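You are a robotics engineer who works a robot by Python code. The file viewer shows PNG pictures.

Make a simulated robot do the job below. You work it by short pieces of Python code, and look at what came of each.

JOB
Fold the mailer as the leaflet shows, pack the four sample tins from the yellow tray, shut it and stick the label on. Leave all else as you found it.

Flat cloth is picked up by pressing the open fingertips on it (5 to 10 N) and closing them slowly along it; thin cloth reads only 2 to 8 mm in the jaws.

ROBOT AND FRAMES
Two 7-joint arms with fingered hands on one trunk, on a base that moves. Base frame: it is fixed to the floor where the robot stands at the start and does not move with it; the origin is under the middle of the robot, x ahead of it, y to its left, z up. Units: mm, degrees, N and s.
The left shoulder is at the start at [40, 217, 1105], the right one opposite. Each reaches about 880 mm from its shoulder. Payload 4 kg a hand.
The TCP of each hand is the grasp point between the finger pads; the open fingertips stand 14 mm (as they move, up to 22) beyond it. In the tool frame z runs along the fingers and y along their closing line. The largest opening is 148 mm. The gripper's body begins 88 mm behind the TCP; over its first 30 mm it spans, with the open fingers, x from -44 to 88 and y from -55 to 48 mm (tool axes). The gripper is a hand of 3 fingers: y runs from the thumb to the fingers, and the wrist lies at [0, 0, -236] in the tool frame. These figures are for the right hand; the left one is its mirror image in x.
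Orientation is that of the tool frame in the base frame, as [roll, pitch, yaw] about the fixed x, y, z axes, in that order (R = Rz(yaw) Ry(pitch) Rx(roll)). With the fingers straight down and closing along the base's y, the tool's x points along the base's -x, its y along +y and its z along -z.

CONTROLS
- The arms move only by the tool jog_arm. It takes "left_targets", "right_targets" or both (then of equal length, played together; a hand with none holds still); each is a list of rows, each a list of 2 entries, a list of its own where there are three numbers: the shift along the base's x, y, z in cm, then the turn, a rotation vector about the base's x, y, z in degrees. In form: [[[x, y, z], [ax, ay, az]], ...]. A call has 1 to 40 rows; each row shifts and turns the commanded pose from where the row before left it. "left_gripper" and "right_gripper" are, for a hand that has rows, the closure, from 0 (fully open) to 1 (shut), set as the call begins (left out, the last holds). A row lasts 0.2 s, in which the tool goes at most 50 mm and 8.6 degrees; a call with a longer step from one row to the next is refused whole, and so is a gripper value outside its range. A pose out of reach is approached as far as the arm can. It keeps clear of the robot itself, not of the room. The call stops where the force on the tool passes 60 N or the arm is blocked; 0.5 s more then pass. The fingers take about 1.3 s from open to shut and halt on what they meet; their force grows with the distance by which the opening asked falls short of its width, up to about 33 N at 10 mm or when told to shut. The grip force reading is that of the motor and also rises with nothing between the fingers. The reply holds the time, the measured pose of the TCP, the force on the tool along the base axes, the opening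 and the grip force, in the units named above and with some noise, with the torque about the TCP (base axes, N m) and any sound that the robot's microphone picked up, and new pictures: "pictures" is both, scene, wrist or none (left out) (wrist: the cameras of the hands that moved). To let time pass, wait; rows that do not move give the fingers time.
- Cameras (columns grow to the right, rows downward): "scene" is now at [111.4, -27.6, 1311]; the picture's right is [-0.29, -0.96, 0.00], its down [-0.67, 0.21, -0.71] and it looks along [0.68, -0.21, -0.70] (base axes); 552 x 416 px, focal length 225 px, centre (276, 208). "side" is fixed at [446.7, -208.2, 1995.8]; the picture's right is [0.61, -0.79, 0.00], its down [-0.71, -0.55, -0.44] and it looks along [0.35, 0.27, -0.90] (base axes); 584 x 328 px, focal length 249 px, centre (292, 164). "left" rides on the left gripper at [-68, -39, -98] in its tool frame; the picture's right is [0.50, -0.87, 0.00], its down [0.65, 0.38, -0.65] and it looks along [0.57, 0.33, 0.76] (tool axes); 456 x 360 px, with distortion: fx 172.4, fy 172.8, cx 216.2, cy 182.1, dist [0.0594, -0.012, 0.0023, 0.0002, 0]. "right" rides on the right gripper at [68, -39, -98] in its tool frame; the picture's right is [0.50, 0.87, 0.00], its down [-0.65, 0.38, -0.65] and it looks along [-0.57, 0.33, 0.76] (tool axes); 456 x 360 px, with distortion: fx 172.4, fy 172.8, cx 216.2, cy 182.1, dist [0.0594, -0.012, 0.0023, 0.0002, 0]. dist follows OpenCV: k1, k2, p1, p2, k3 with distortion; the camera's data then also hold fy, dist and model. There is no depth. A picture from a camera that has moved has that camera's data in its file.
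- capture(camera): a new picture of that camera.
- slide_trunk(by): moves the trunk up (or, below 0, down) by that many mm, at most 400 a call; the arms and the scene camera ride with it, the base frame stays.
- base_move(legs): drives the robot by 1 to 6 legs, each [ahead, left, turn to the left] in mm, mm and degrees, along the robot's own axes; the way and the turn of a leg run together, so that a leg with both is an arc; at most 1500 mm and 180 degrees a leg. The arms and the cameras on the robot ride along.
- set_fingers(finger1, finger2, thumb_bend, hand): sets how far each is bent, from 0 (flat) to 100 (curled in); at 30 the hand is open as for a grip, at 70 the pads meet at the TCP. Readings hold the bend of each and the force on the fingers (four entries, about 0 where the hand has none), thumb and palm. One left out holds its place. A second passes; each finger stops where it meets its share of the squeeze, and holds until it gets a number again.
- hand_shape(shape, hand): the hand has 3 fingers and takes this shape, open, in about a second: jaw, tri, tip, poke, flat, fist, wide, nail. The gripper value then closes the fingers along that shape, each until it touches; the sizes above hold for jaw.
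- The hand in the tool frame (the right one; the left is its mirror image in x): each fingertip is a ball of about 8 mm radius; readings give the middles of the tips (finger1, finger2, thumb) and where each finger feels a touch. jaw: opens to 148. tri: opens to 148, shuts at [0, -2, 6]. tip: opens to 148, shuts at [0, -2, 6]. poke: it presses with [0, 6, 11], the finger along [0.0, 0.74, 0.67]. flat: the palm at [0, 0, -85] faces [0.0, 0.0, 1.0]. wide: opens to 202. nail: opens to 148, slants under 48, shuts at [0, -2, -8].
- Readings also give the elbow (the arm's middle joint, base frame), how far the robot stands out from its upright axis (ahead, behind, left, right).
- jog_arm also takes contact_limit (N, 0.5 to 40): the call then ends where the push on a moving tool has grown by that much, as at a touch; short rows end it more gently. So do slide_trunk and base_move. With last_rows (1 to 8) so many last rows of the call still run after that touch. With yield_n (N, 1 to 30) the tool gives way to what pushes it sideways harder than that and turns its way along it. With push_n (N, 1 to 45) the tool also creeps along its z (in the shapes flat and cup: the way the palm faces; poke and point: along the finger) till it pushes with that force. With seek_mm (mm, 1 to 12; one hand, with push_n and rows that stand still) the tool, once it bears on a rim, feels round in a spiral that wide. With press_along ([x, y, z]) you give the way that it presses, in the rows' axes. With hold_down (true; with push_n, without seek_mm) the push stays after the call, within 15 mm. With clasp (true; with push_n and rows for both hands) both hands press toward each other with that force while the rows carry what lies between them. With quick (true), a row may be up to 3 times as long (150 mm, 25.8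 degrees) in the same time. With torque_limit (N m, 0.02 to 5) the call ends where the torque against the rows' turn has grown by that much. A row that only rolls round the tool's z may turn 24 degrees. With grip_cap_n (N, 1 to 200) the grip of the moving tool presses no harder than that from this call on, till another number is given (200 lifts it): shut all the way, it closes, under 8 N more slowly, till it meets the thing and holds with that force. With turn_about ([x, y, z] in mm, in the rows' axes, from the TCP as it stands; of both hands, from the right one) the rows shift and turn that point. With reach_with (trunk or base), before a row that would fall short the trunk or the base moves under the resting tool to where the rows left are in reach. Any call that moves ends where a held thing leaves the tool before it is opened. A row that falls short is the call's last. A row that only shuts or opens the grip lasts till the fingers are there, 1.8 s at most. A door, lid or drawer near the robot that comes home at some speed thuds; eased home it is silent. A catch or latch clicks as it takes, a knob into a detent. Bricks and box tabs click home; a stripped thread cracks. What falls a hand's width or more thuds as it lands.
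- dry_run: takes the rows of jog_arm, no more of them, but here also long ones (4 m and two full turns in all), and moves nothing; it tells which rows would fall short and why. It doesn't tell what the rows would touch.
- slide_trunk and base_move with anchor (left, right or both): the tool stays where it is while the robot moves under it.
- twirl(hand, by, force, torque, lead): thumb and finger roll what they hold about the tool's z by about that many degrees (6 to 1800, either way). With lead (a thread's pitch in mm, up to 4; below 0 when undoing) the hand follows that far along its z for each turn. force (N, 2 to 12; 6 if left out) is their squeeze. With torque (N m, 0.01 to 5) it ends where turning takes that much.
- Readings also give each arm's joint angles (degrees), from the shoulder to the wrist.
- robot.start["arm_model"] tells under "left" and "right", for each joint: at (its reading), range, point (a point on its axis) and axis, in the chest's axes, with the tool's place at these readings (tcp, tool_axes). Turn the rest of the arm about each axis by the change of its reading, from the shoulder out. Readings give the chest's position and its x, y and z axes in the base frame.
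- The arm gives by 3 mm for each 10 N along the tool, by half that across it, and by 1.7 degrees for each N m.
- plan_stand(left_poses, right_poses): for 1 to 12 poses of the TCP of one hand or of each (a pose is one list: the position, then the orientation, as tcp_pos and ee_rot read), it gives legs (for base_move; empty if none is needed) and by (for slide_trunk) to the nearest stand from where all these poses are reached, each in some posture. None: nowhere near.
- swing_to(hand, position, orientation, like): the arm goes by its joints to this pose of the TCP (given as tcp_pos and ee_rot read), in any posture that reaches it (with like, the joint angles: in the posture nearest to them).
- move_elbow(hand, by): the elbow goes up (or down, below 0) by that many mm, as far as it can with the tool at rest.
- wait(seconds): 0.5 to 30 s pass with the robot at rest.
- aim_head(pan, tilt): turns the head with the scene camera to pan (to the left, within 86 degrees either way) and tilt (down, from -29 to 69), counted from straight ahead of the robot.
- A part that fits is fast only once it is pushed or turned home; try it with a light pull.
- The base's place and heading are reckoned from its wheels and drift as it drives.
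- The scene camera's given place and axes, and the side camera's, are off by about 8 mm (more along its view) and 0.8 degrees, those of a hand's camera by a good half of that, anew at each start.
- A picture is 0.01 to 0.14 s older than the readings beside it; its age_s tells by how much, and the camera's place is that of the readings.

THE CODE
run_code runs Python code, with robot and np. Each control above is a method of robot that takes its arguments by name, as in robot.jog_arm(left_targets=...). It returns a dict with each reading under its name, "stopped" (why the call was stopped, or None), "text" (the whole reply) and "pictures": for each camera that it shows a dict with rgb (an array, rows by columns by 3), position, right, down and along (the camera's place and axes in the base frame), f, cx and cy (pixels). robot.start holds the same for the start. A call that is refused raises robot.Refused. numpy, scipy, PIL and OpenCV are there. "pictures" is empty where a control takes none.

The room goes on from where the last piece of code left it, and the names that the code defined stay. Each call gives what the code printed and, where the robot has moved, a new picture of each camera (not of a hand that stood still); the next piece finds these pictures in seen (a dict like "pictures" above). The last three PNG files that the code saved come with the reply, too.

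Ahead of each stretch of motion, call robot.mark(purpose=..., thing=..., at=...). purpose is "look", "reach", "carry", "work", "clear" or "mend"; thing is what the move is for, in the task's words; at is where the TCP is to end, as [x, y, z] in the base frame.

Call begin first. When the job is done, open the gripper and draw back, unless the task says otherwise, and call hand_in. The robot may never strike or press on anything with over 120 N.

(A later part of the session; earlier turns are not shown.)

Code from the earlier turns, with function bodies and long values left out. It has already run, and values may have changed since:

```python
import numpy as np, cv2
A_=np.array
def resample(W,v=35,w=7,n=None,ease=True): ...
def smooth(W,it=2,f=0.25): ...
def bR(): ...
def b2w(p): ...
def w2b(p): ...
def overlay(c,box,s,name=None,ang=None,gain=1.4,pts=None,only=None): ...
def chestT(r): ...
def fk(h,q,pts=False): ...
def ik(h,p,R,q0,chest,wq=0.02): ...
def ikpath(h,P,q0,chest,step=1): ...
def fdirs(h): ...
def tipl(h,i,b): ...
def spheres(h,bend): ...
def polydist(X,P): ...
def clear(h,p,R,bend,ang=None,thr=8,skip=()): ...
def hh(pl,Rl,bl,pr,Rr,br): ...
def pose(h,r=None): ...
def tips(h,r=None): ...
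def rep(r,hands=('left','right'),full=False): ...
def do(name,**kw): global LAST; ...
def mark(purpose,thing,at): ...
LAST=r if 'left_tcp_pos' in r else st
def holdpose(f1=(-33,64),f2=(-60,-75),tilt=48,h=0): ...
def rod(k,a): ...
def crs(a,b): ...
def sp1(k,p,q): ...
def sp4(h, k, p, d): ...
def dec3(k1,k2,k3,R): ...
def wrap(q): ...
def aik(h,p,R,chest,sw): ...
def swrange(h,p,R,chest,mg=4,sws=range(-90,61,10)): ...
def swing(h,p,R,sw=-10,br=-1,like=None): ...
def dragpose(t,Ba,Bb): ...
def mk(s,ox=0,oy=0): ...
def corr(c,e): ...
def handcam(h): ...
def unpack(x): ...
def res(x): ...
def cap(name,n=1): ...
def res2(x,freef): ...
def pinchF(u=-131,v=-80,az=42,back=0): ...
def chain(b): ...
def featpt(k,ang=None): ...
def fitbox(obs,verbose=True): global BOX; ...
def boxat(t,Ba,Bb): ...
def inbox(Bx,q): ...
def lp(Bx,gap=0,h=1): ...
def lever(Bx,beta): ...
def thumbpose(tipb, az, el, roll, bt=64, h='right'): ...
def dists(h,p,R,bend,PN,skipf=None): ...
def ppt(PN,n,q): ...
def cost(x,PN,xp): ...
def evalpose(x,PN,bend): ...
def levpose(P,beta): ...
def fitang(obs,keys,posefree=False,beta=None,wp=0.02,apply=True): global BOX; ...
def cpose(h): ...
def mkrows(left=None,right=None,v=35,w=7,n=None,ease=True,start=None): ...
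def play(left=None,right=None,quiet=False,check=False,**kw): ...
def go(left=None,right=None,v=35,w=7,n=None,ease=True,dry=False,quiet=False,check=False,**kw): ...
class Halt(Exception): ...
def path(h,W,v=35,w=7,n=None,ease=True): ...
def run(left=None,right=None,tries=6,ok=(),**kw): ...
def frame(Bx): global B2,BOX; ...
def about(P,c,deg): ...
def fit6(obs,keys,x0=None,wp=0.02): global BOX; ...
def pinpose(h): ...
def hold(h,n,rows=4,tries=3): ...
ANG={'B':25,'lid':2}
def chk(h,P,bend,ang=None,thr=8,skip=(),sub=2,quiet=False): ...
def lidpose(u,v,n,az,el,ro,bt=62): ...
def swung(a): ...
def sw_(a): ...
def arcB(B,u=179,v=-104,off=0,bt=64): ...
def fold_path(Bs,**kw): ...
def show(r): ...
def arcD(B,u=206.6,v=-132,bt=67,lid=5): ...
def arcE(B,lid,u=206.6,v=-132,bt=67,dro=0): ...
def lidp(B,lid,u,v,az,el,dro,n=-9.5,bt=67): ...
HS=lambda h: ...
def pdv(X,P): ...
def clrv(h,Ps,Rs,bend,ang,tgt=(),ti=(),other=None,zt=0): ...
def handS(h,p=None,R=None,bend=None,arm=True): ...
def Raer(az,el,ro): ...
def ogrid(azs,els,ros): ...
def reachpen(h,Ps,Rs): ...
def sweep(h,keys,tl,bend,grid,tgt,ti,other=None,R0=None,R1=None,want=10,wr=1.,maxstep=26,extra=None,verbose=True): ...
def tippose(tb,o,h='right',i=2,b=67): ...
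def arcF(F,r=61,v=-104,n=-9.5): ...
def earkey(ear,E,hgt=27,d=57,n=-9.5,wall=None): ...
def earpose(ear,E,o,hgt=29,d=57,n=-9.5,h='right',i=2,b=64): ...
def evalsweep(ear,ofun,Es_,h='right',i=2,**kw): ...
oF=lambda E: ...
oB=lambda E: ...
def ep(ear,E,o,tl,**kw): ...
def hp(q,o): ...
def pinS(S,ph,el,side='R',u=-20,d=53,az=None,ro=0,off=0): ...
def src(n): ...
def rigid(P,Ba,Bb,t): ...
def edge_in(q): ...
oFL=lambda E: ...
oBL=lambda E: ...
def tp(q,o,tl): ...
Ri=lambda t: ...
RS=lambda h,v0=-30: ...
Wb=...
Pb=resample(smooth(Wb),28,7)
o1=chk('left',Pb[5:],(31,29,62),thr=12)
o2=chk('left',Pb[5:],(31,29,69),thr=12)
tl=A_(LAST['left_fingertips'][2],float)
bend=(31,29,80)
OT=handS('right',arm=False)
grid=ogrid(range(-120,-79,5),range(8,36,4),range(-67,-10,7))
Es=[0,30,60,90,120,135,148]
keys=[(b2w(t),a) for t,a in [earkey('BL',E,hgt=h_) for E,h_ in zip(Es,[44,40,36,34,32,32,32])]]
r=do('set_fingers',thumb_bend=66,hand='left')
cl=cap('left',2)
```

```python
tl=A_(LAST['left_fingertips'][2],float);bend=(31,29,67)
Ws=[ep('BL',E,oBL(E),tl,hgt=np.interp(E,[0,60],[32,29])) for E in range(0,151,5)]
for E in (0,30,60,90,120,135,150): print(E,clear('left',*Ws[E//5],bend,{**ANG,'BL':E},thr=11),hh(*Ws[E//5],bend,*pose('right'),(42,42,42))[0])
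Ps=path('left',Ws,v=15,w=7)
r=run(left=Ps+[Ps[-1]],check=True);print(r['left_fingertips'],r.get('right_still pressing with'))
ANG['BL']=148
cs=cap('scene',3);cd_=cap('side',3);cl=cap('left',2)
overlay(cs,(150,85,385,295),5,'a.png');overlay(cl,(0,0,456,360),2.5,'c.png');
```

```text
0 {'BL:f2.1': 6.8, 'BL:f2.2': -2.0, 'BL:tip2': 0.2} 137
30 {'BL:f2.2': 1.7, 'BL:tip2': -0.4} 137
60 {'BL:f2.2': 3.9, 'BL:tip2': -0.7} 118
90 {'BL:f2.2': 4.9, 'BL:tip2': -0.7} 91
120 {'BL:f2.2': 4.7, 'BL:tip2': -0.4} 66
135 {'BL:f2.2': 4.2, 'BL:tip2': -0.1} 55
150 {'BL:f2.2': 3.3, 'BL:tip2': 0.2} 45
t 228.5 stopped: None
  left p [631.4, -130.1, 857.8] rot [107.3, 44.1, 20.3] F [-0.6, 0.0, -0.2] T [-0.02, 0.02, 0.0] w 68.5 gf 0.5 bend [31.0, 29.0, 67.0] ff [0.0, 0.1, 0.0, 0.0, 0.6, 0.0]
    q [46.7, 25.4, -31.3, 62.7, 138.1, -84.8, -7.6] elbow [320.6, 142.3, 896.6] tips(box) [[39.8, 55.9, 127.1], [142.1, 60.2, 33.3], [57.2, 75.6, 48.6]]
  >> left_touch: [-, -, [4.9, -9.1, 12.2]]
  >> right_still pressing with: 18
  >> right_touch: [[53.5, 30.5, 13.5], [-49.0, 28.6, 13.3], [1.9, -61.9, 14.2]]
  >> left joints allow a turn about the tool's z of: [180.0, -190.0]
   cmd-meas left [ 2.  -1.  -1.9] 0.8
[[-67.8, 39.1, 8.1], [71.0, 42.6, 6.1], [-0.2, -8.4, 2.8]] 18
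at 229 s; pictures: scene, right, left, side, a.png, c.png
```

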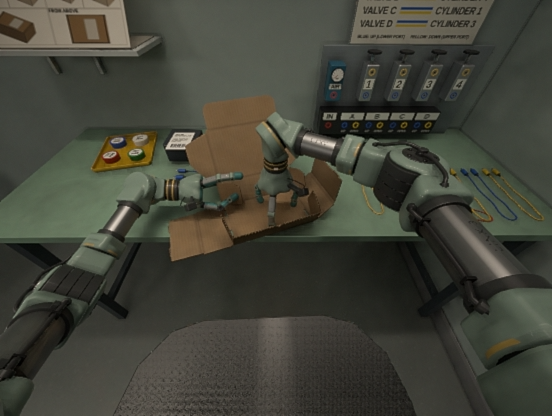

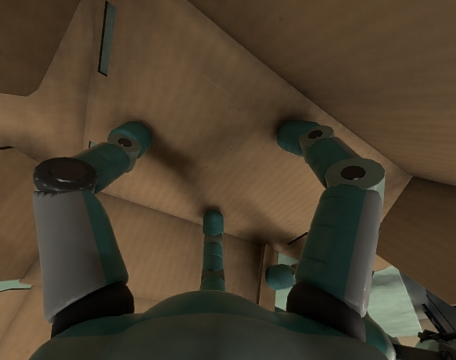

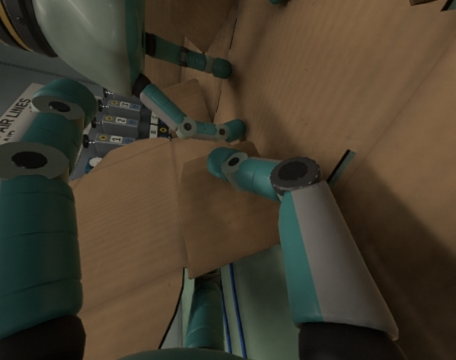

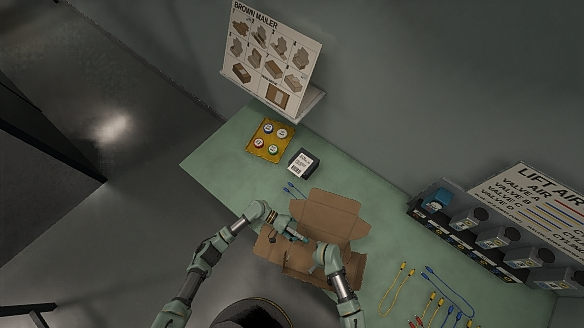

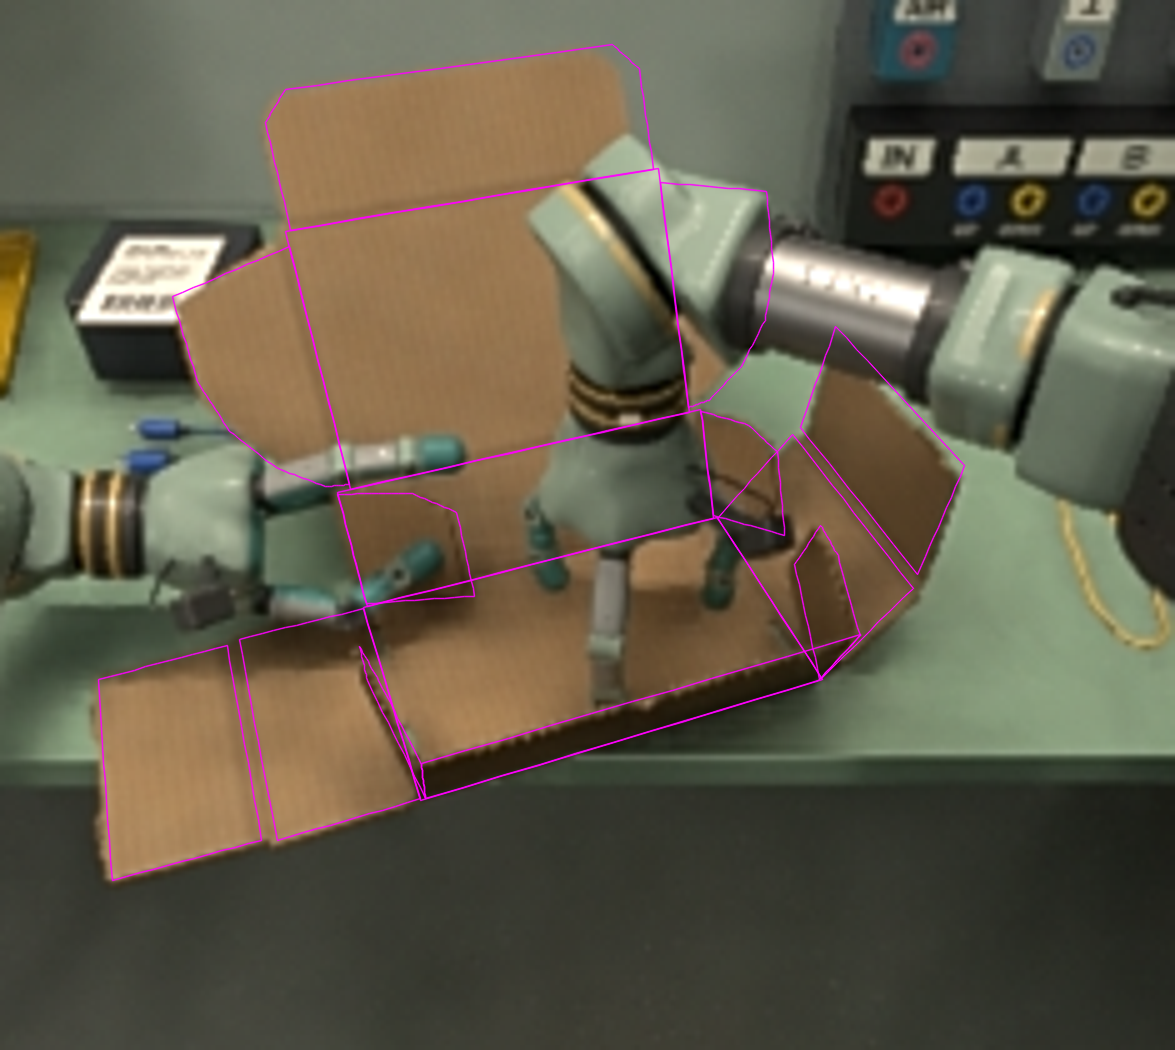

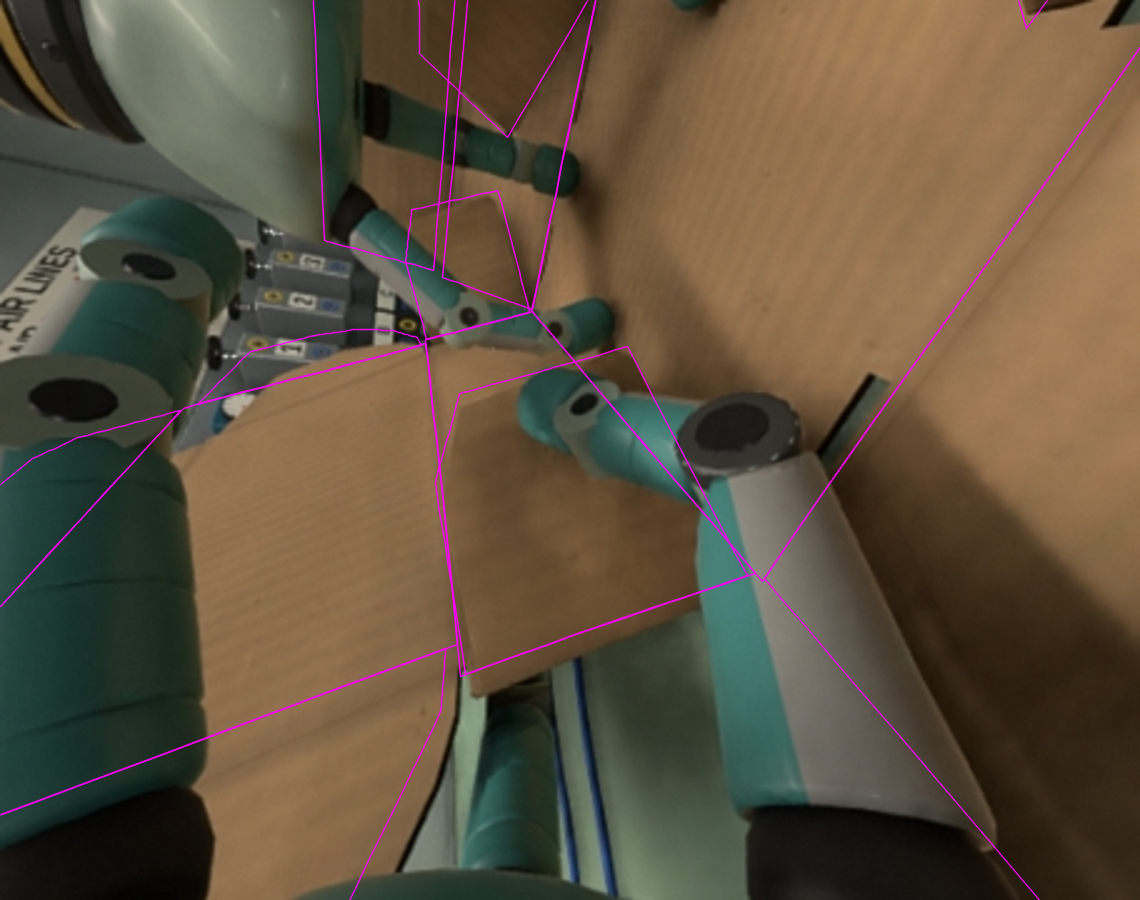

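```python
ANG['B']=64
def SQ(v,w=79,u=1,el=3): 
    R=Raer(-90,el,-60);return b2w([u,v,w]),R
Wb=[cpose('left')]+[ep('BL',E,oBL(E),tl,hgt=29,n=-12) for E in (135,115,95)]+[tp([22,160,48],[-96,10,-48],tl),SQ(172,82)]
Pb=resample(smooth(Wb),26,7)
ANG['BL']=76
o1=chk('left',Pb[4:],bend,thr=12);chk('left',Pb,bend,thr=10,skip=('BL',))
for b_ in (67,50,30,10): print(clear('left',*SQ(172,82),(31,min(29,b_),b_),thr=15))
print(swrange('left',*SQ(105),chestT(LAST)))
if min(v[0] for v in o1.values())>0:
    mark('reach','mailer front and back walls',SQ(100)[0])
    r=run(left=Pb,check=True,quiet=True)
    r=do('set_fingers',finger2=9,thumb_bend=9,hand='left');rep(r,['left']);print(r['left_fingertips'])
    cs=cap('scene',3);cd_=cap('side',3);cl=cap('left',2)
    overlay(cs,(150,85,385,295),5,'a.png');overlay(cd_,(262,190,392,328),8,'b.png');overlay(cl,(0,0,456,360),2.5,'c.png');
```

```text
chk left 3 {}
  chk left 7 {}
{}
{}
{}
{}
+ ##############33  - ########55####33 [40, 46, -52, 94, -48, 41, 144] [34, 42, -40, 94, 142, -48, -4]
Traceback (most recent call last):
  File "code155", line 10, in <module>
    if min(v[0] for v in o1.values())>0:
       ~~~^^^^^^^^^^^^^^^^^^^^^^^^^^^
ValueError: min() iterable argument is empty
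at 229 s; pictures: none, as the robot has not moved
```

```python
def minc(*os): return min([v[0] for o in os for v in o.values()]+[99])
Pb=resample(smooth(Wb),22,7)
mark('reach','mailer front and back walls',SQ(100)[0])
r=run(left=Pb,check=True,quiet=True)
r=do('set_fingers',finger2=9,thumb_bend=9,hand='left');rep(r,['left']);print(r['left_fingertips'])
cs=cap('scene',3);cd_=cap('side',3);cl=cap('left',2)
overlay(cs,(150,85,385,295),5,'a.png');overlay(cd_,(262,190,392,328),8,'b.png');overlay(cl,(0,0,456,360),2.5,'c.png');
```

```text
t 231.9 stopped: None
  left p [540.3, -58.2, 886.2] rot [96.6, 59.4, 23.7] F [-0.2, -0.4, -0.4] T [0.02, 0.01, -0.01] w 138.8 gf 0.0 bend [31.0, 9.0, 11.0] ff [0.0, 0.0, 0.0, 0.1, 0.1, 0.0]
    q [24.3, 42.5, -22.0, 94.4, 142.1, -63.5, 3.5] elbow [193.1, 237.3, 864.9] tips(box) [[-1.1, 160.3, 160.9], [91.2, 183.3, 32.1], [-84.9, 180.6, 34.4]]
  >> left_mean force: [-0.2, -0.13, -0.09]
  >> right_mean force: [-0.73, -0.21, 17.45]
  >> right_still pressing with: 18
  >> right_touch: [[53.7, 30.4, 14.0], [-50.5, 29.1, 13.8], [1.3, -62.3, 13.4]]
[[-67.8, 39.1, 8.1], [90.9, 52.7, -7.9], [-0.5, -97.8, -4.3]]
at 232 s; pictures: scene, left, side, a.png, b.png, c.png
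```

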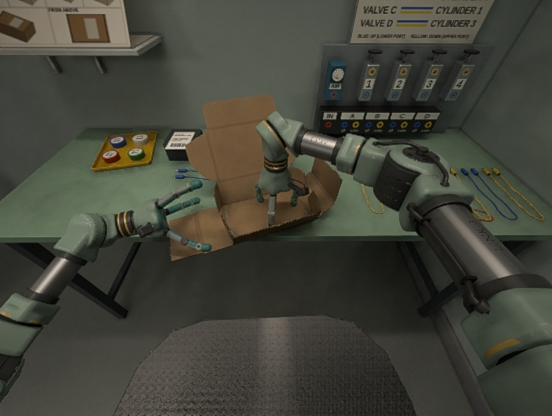

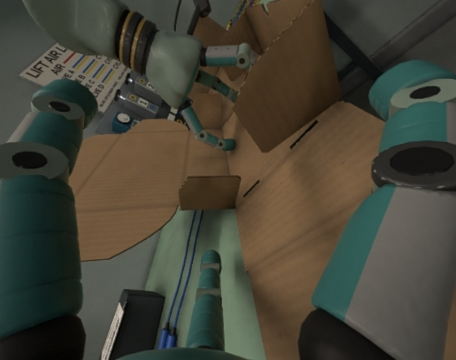

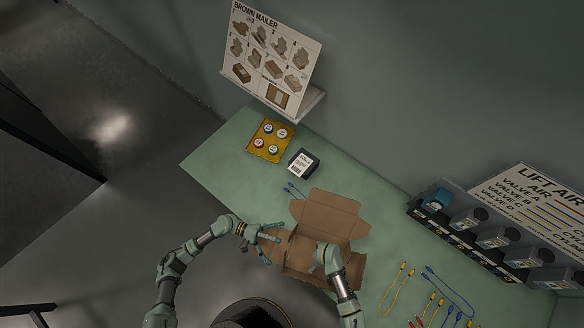

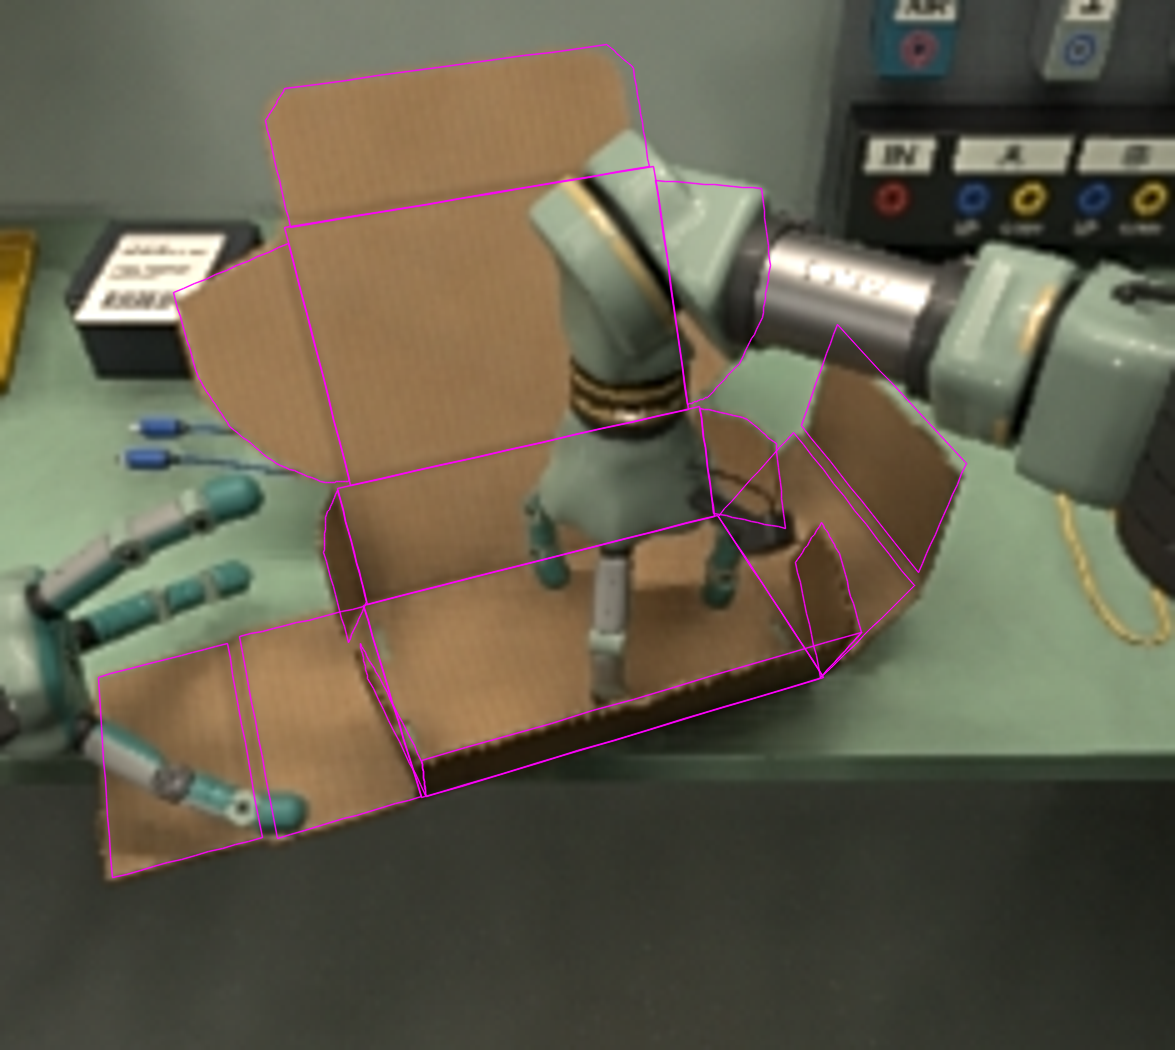

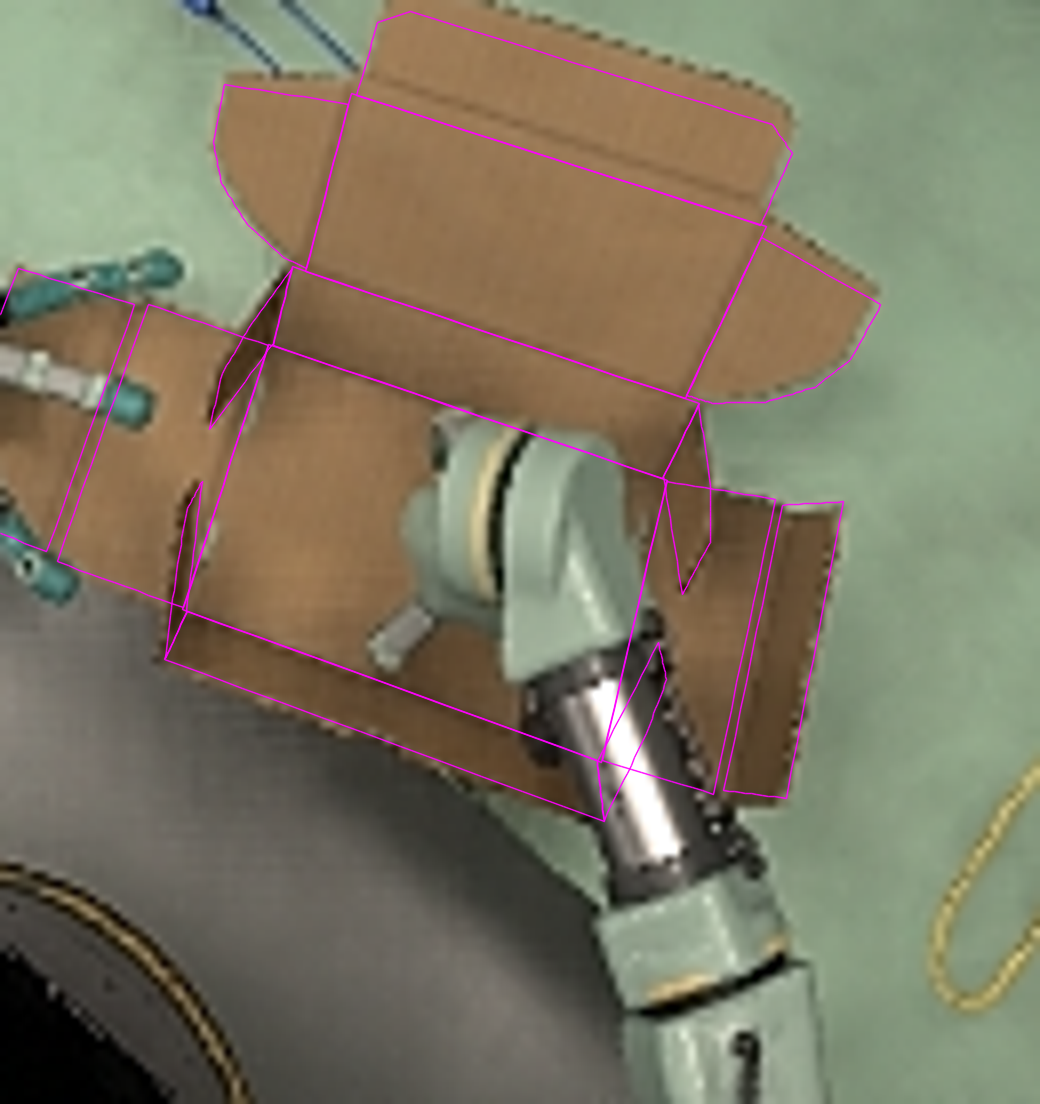

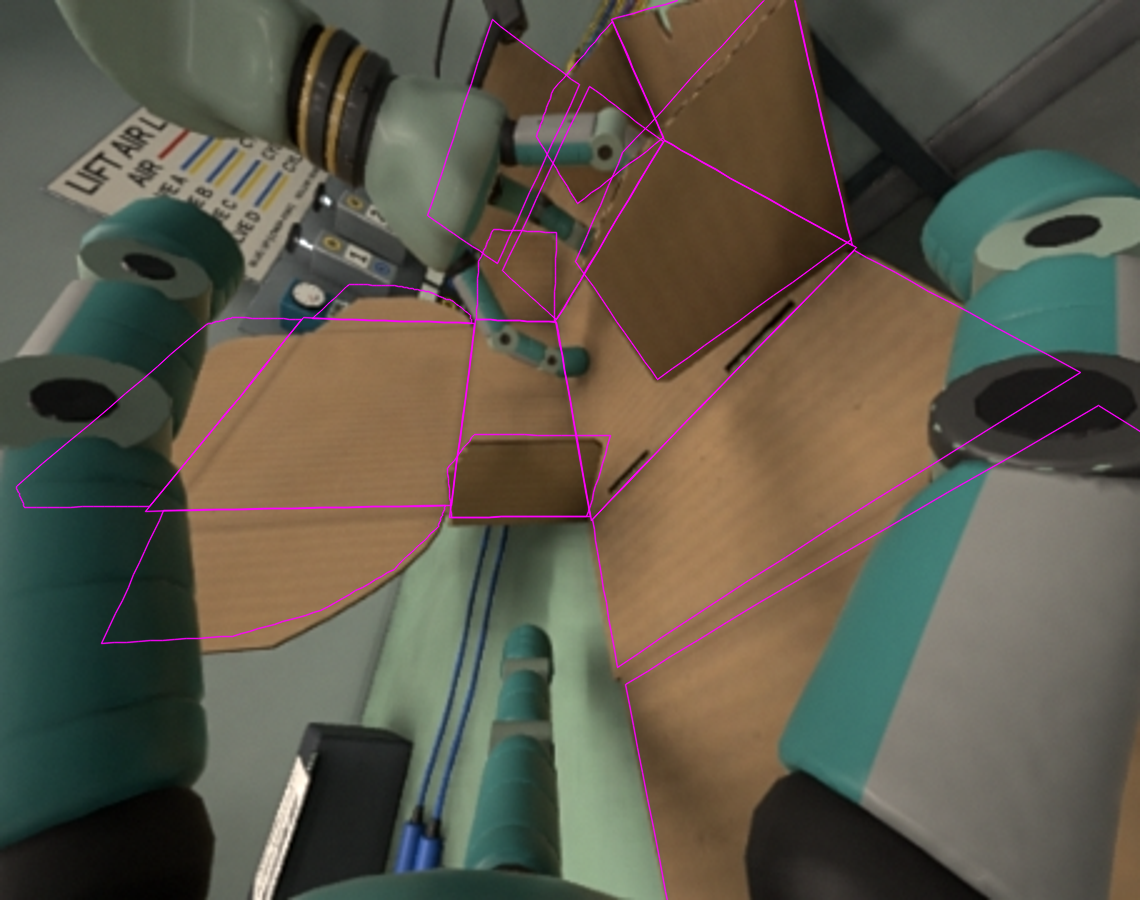

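```python
ANG.update({'B':62.5,'lid':-2.5,'BL':74})
r=do('set_fingers',finger2=0,thumb_bend=0,hand='left');print(r['left_fingertips'],r['left_bend'],w2b(tips('left')))
cl=cap('left',2);overlay(cl,(0,0,456,360),2.5,'c.png');
```

```text
[[-67.8, 39.1, 8.1], [96.7, 56.0, -13.1], [-0.4, -112.1, -14.5]] [31.0, 2.0, 1.0] [[ -1.  160.4 160.9]
 [ 97.  188.8  29.1]
 [-97.1 191.3  27.7]]
at 233 s; pictures: scene, left, side, c.png
```

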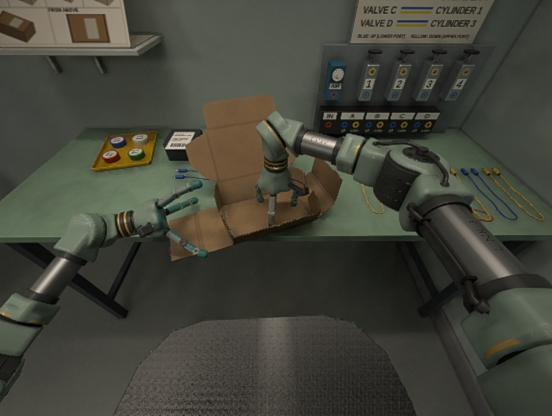

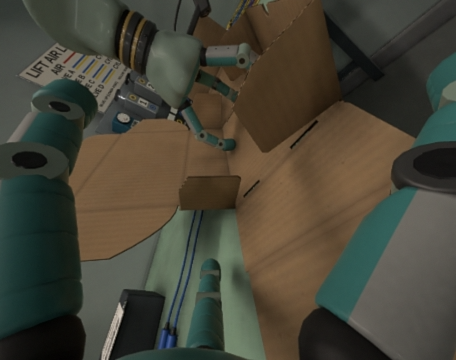

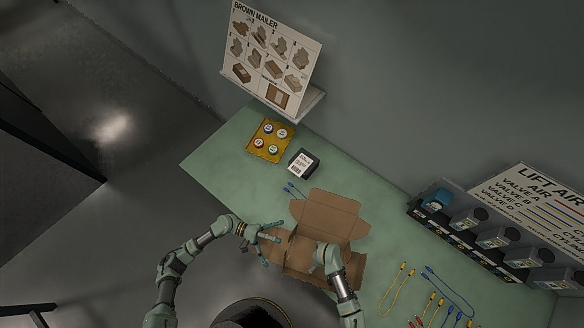

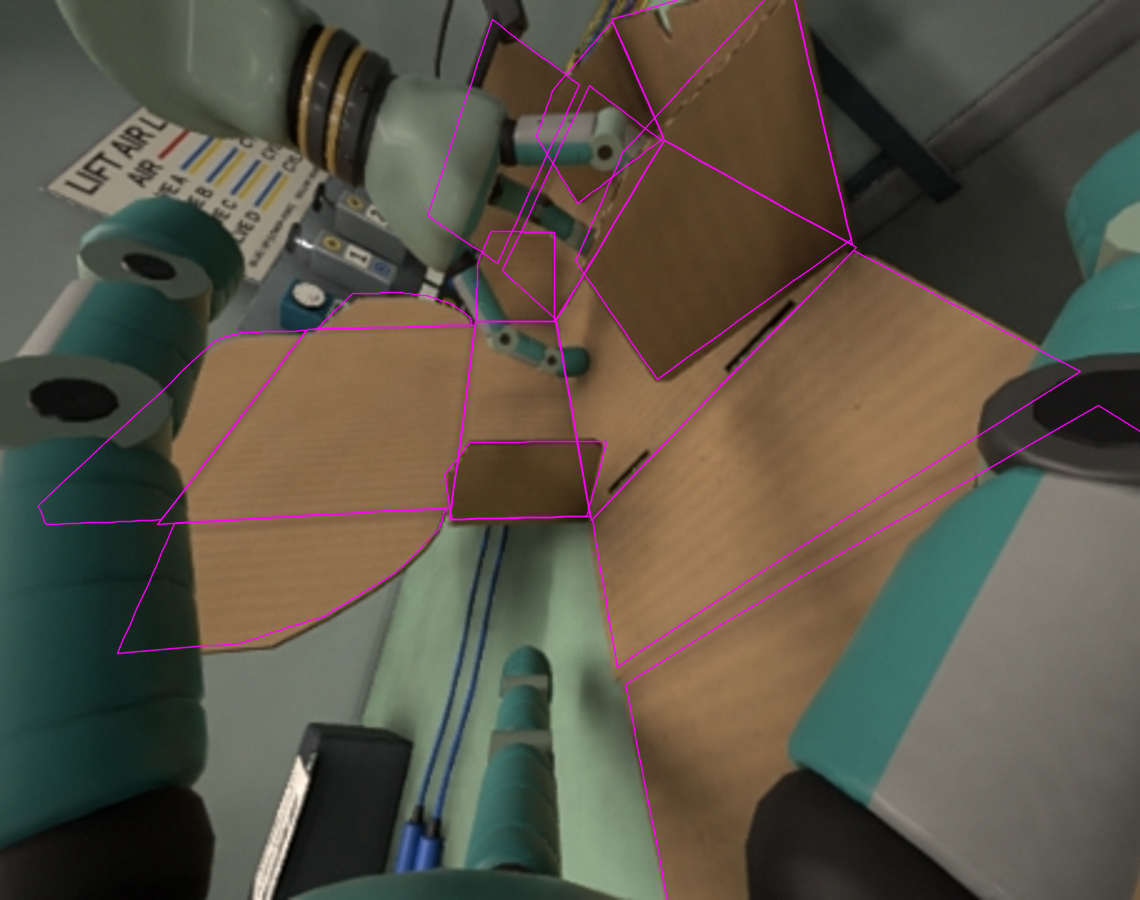

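```python
def chain(b):
    a=np.radians([np.interp(b,[0,30,50,70,100],x) for x in ([50,34,20,7,7],[42,20,-10,-41,-70],[37,13,-8,-30,-100])])
    P=[A_([37.,-90])]
    for L,t in zip((50,32,25),a): P.append(P[-1]+L*A_([np.sin(t),np.cos(t)]))
    return A_(P)
Tl=A_(LAST['left_fingertips']);mid=(Tl[1]+Tl[2])/2
def SQt(v,w,u=1): 
    R=Raer(-90,3,-60);return b2w([u,v,w])-R@mid,R
off=cpose('left')[0]-pose('left')[0];print(off)
G=SQt(116,18);G=(G[0]+off*0.7,G[1])
print(clear('left',*SQt(116,18),(31,0,0),thr=10))
mark('reach','mailer front and back walls',G[0])
P=path('left',[(G[0]+bR()@[0,14,0],G[1])],v=20)
r=run(left=P,check=True,quiet=True)
r=run(left=path('left',[G],v=5,ease=False),contact_limit=3,ok=('force on the tool changed',))
cl=cap('left',2);overlay(cl,(0,0,456,360),2.5,'c.png');cs=cap('scene',3);overlay(cs,(180,170,290,270),10,'a.png');
```

```text
[ 1.6 -0.6 -1.2]
{'F:f2.2': -1.4, 'F:tip2': 1.8, 'FL:f2.2': -1.4, 'FL:tip2': 1.8, 'B:f1.2': -1.2, 'B:tip1': 2.0, 'BL:f1.2': -1.2, 'BL:tip1': 2.0}
t 235.8 stopped: None
  left p [564.7, -127.2, 875.5] rot [96.7, 59.3, 23.9] F [-0.2, 0.5, -1.0] T [0.05, 0.0, 0.04] w 151.4 gf 0.1 bend [31.0, 0.0, 1.0] ff [0.0, 0.9, 0.0, 0.1, 0.2, 0.1]
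    q [29.0, 34.5, -27.8, 92.5, 132.2, -57.8, 5.5] elbow [233.4, 192.9, 849.4] tips(box) [[0.3, 87.0, 150.1], [98.9, 116.8, 17.4], [-95.6, 117.9, 16.9]]
  >> left_touch: [-, [90.5, 52.4, -14.6], -]
  >> right_still pressing with: 18
  >> right_touch: [[54.3, 30.8, 13.5], [-50.5, 28.8, 13.5], [1.2, -62.0, 14.3]]
  >> left joints allow a turn about the tool's z of: [210.0, -190.0]
   cmd-meas left [ 1.4 -0.8 -0.4] 0.7
at 236 s; pictures: scene, left, side, c.png, a.png
```

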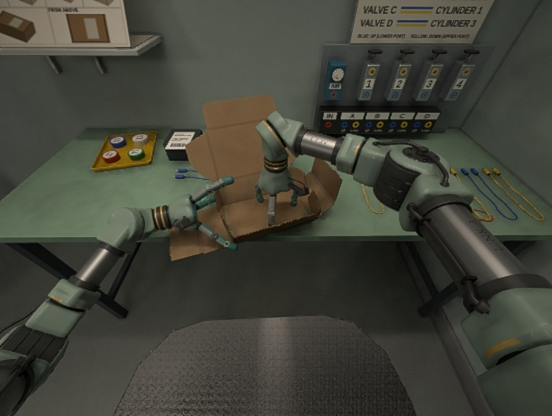

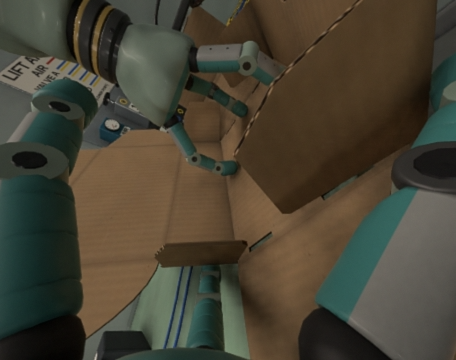

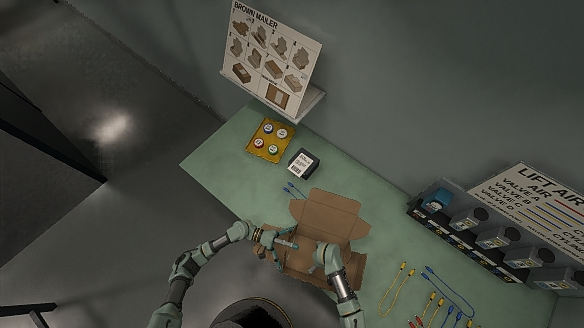

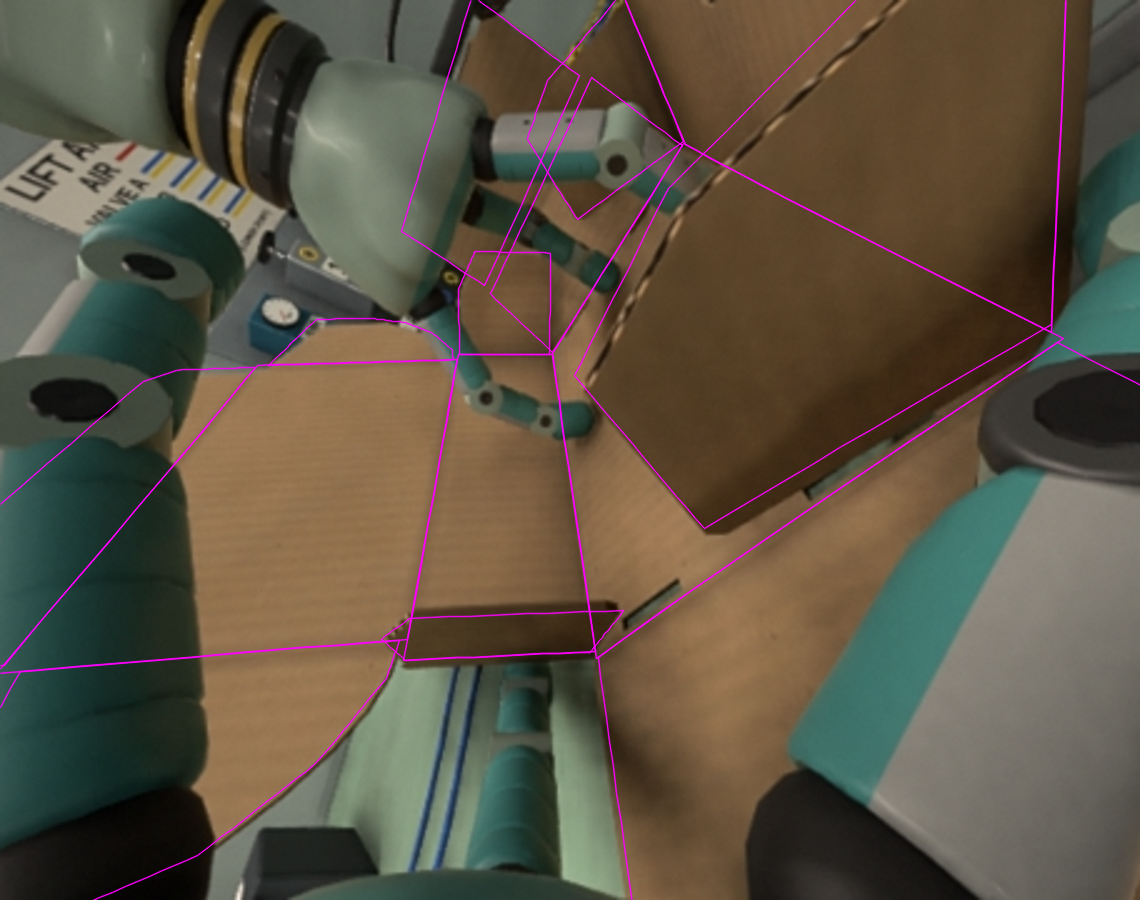

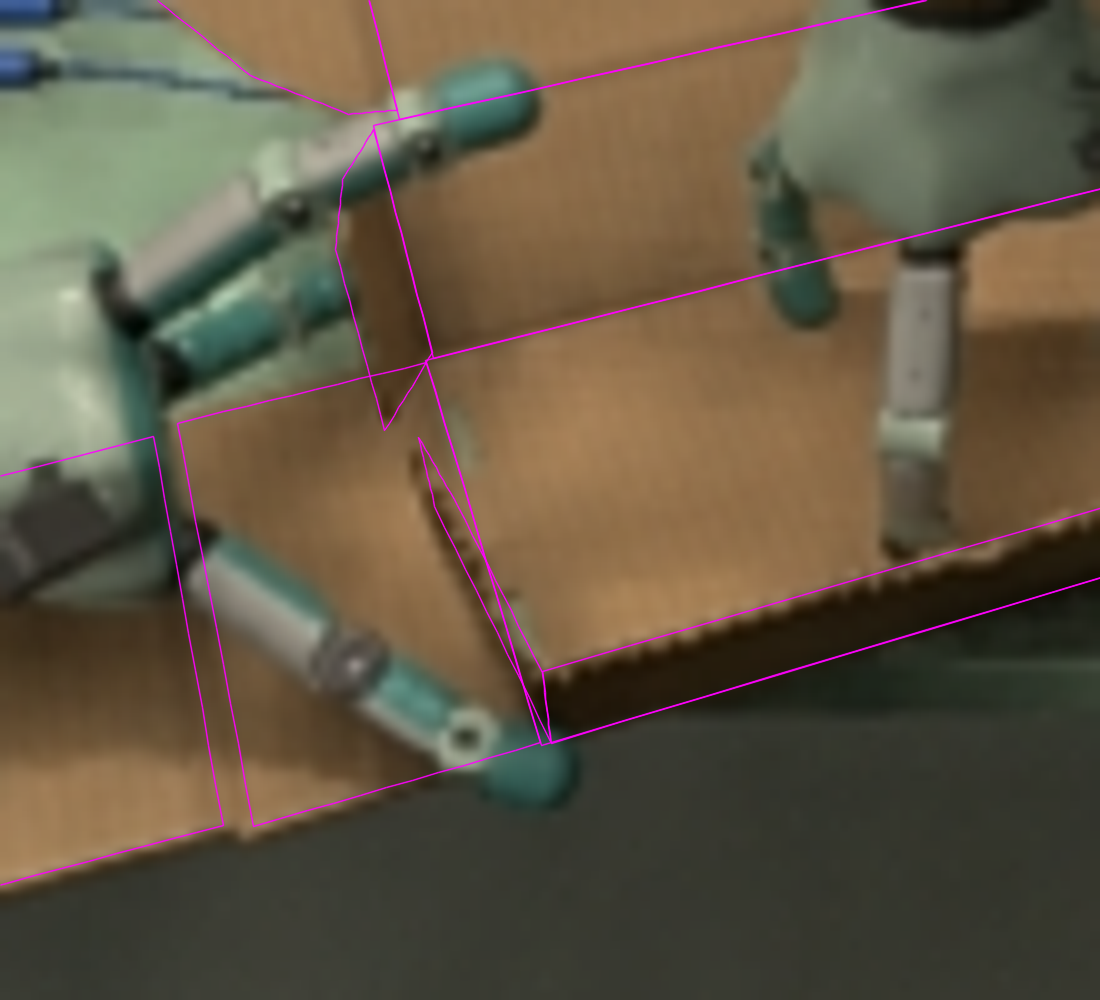

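```python
mark('work','mailer front and back walls',pose('left')[0])
r=do('set_fingers',finger2=11,thumb_bend=11,hand='left');rep(r,['left']);print(r['left_fingertips'])
ANG.update({'F':86,'B':86})
cs=cap('scene',3);cd_=cap('side',3);cl=cap('left',2)
overlay(cs,(150,70,385,280),5,'a.png');overlay(cd_,(262,190,392,328),8,'b.png');overlay(cl,(0,0,456,360),2.5,'c.png');
```

```text
t 237.2 stopped: None
  left p [565.1, -126.8, 875.4] rot [97.1, 59.4, 24.4] F [0.0, 1.4, -0.3] T [0.09, 0.02, 0.11] w 146.6 gf 1.1 bend [31.0, 9.0, 8.0] ff [0.0, 2.0, 0.0, 0.0, 0.1, 0.0]
    q [29.0, 34.7, -27.9, 92.8, 131.9, -57.5, 5.6] elbow [229.5, 194.1, 848.4] tips(box) [[1.0, 87.0, 150.0], [93.4, 111.5, 21.1], [-90.4, 113.6, 19.6]]
  >> left_mean force: [-1.63, 3.17, -0.02]
  >> left_touch: [-, [84.4, 46.5, -12.5], -]
  >> right_mean force: [0.46, -1.16, 17.66]
  >> right_still pressing with: 18
  >> right_touch: [[51.8, 30.8, 13.8], [-50.0, 30.0, 14.5], [1.2, -63.2, 14.4]]
[[-67.8, 39.1, 8.1], [91.2, 52.9, -8.3], [-0.4, -106.5, -10.2]]
at 237 s; pictures: scene, left, side, a.png, b.png, c.png
```

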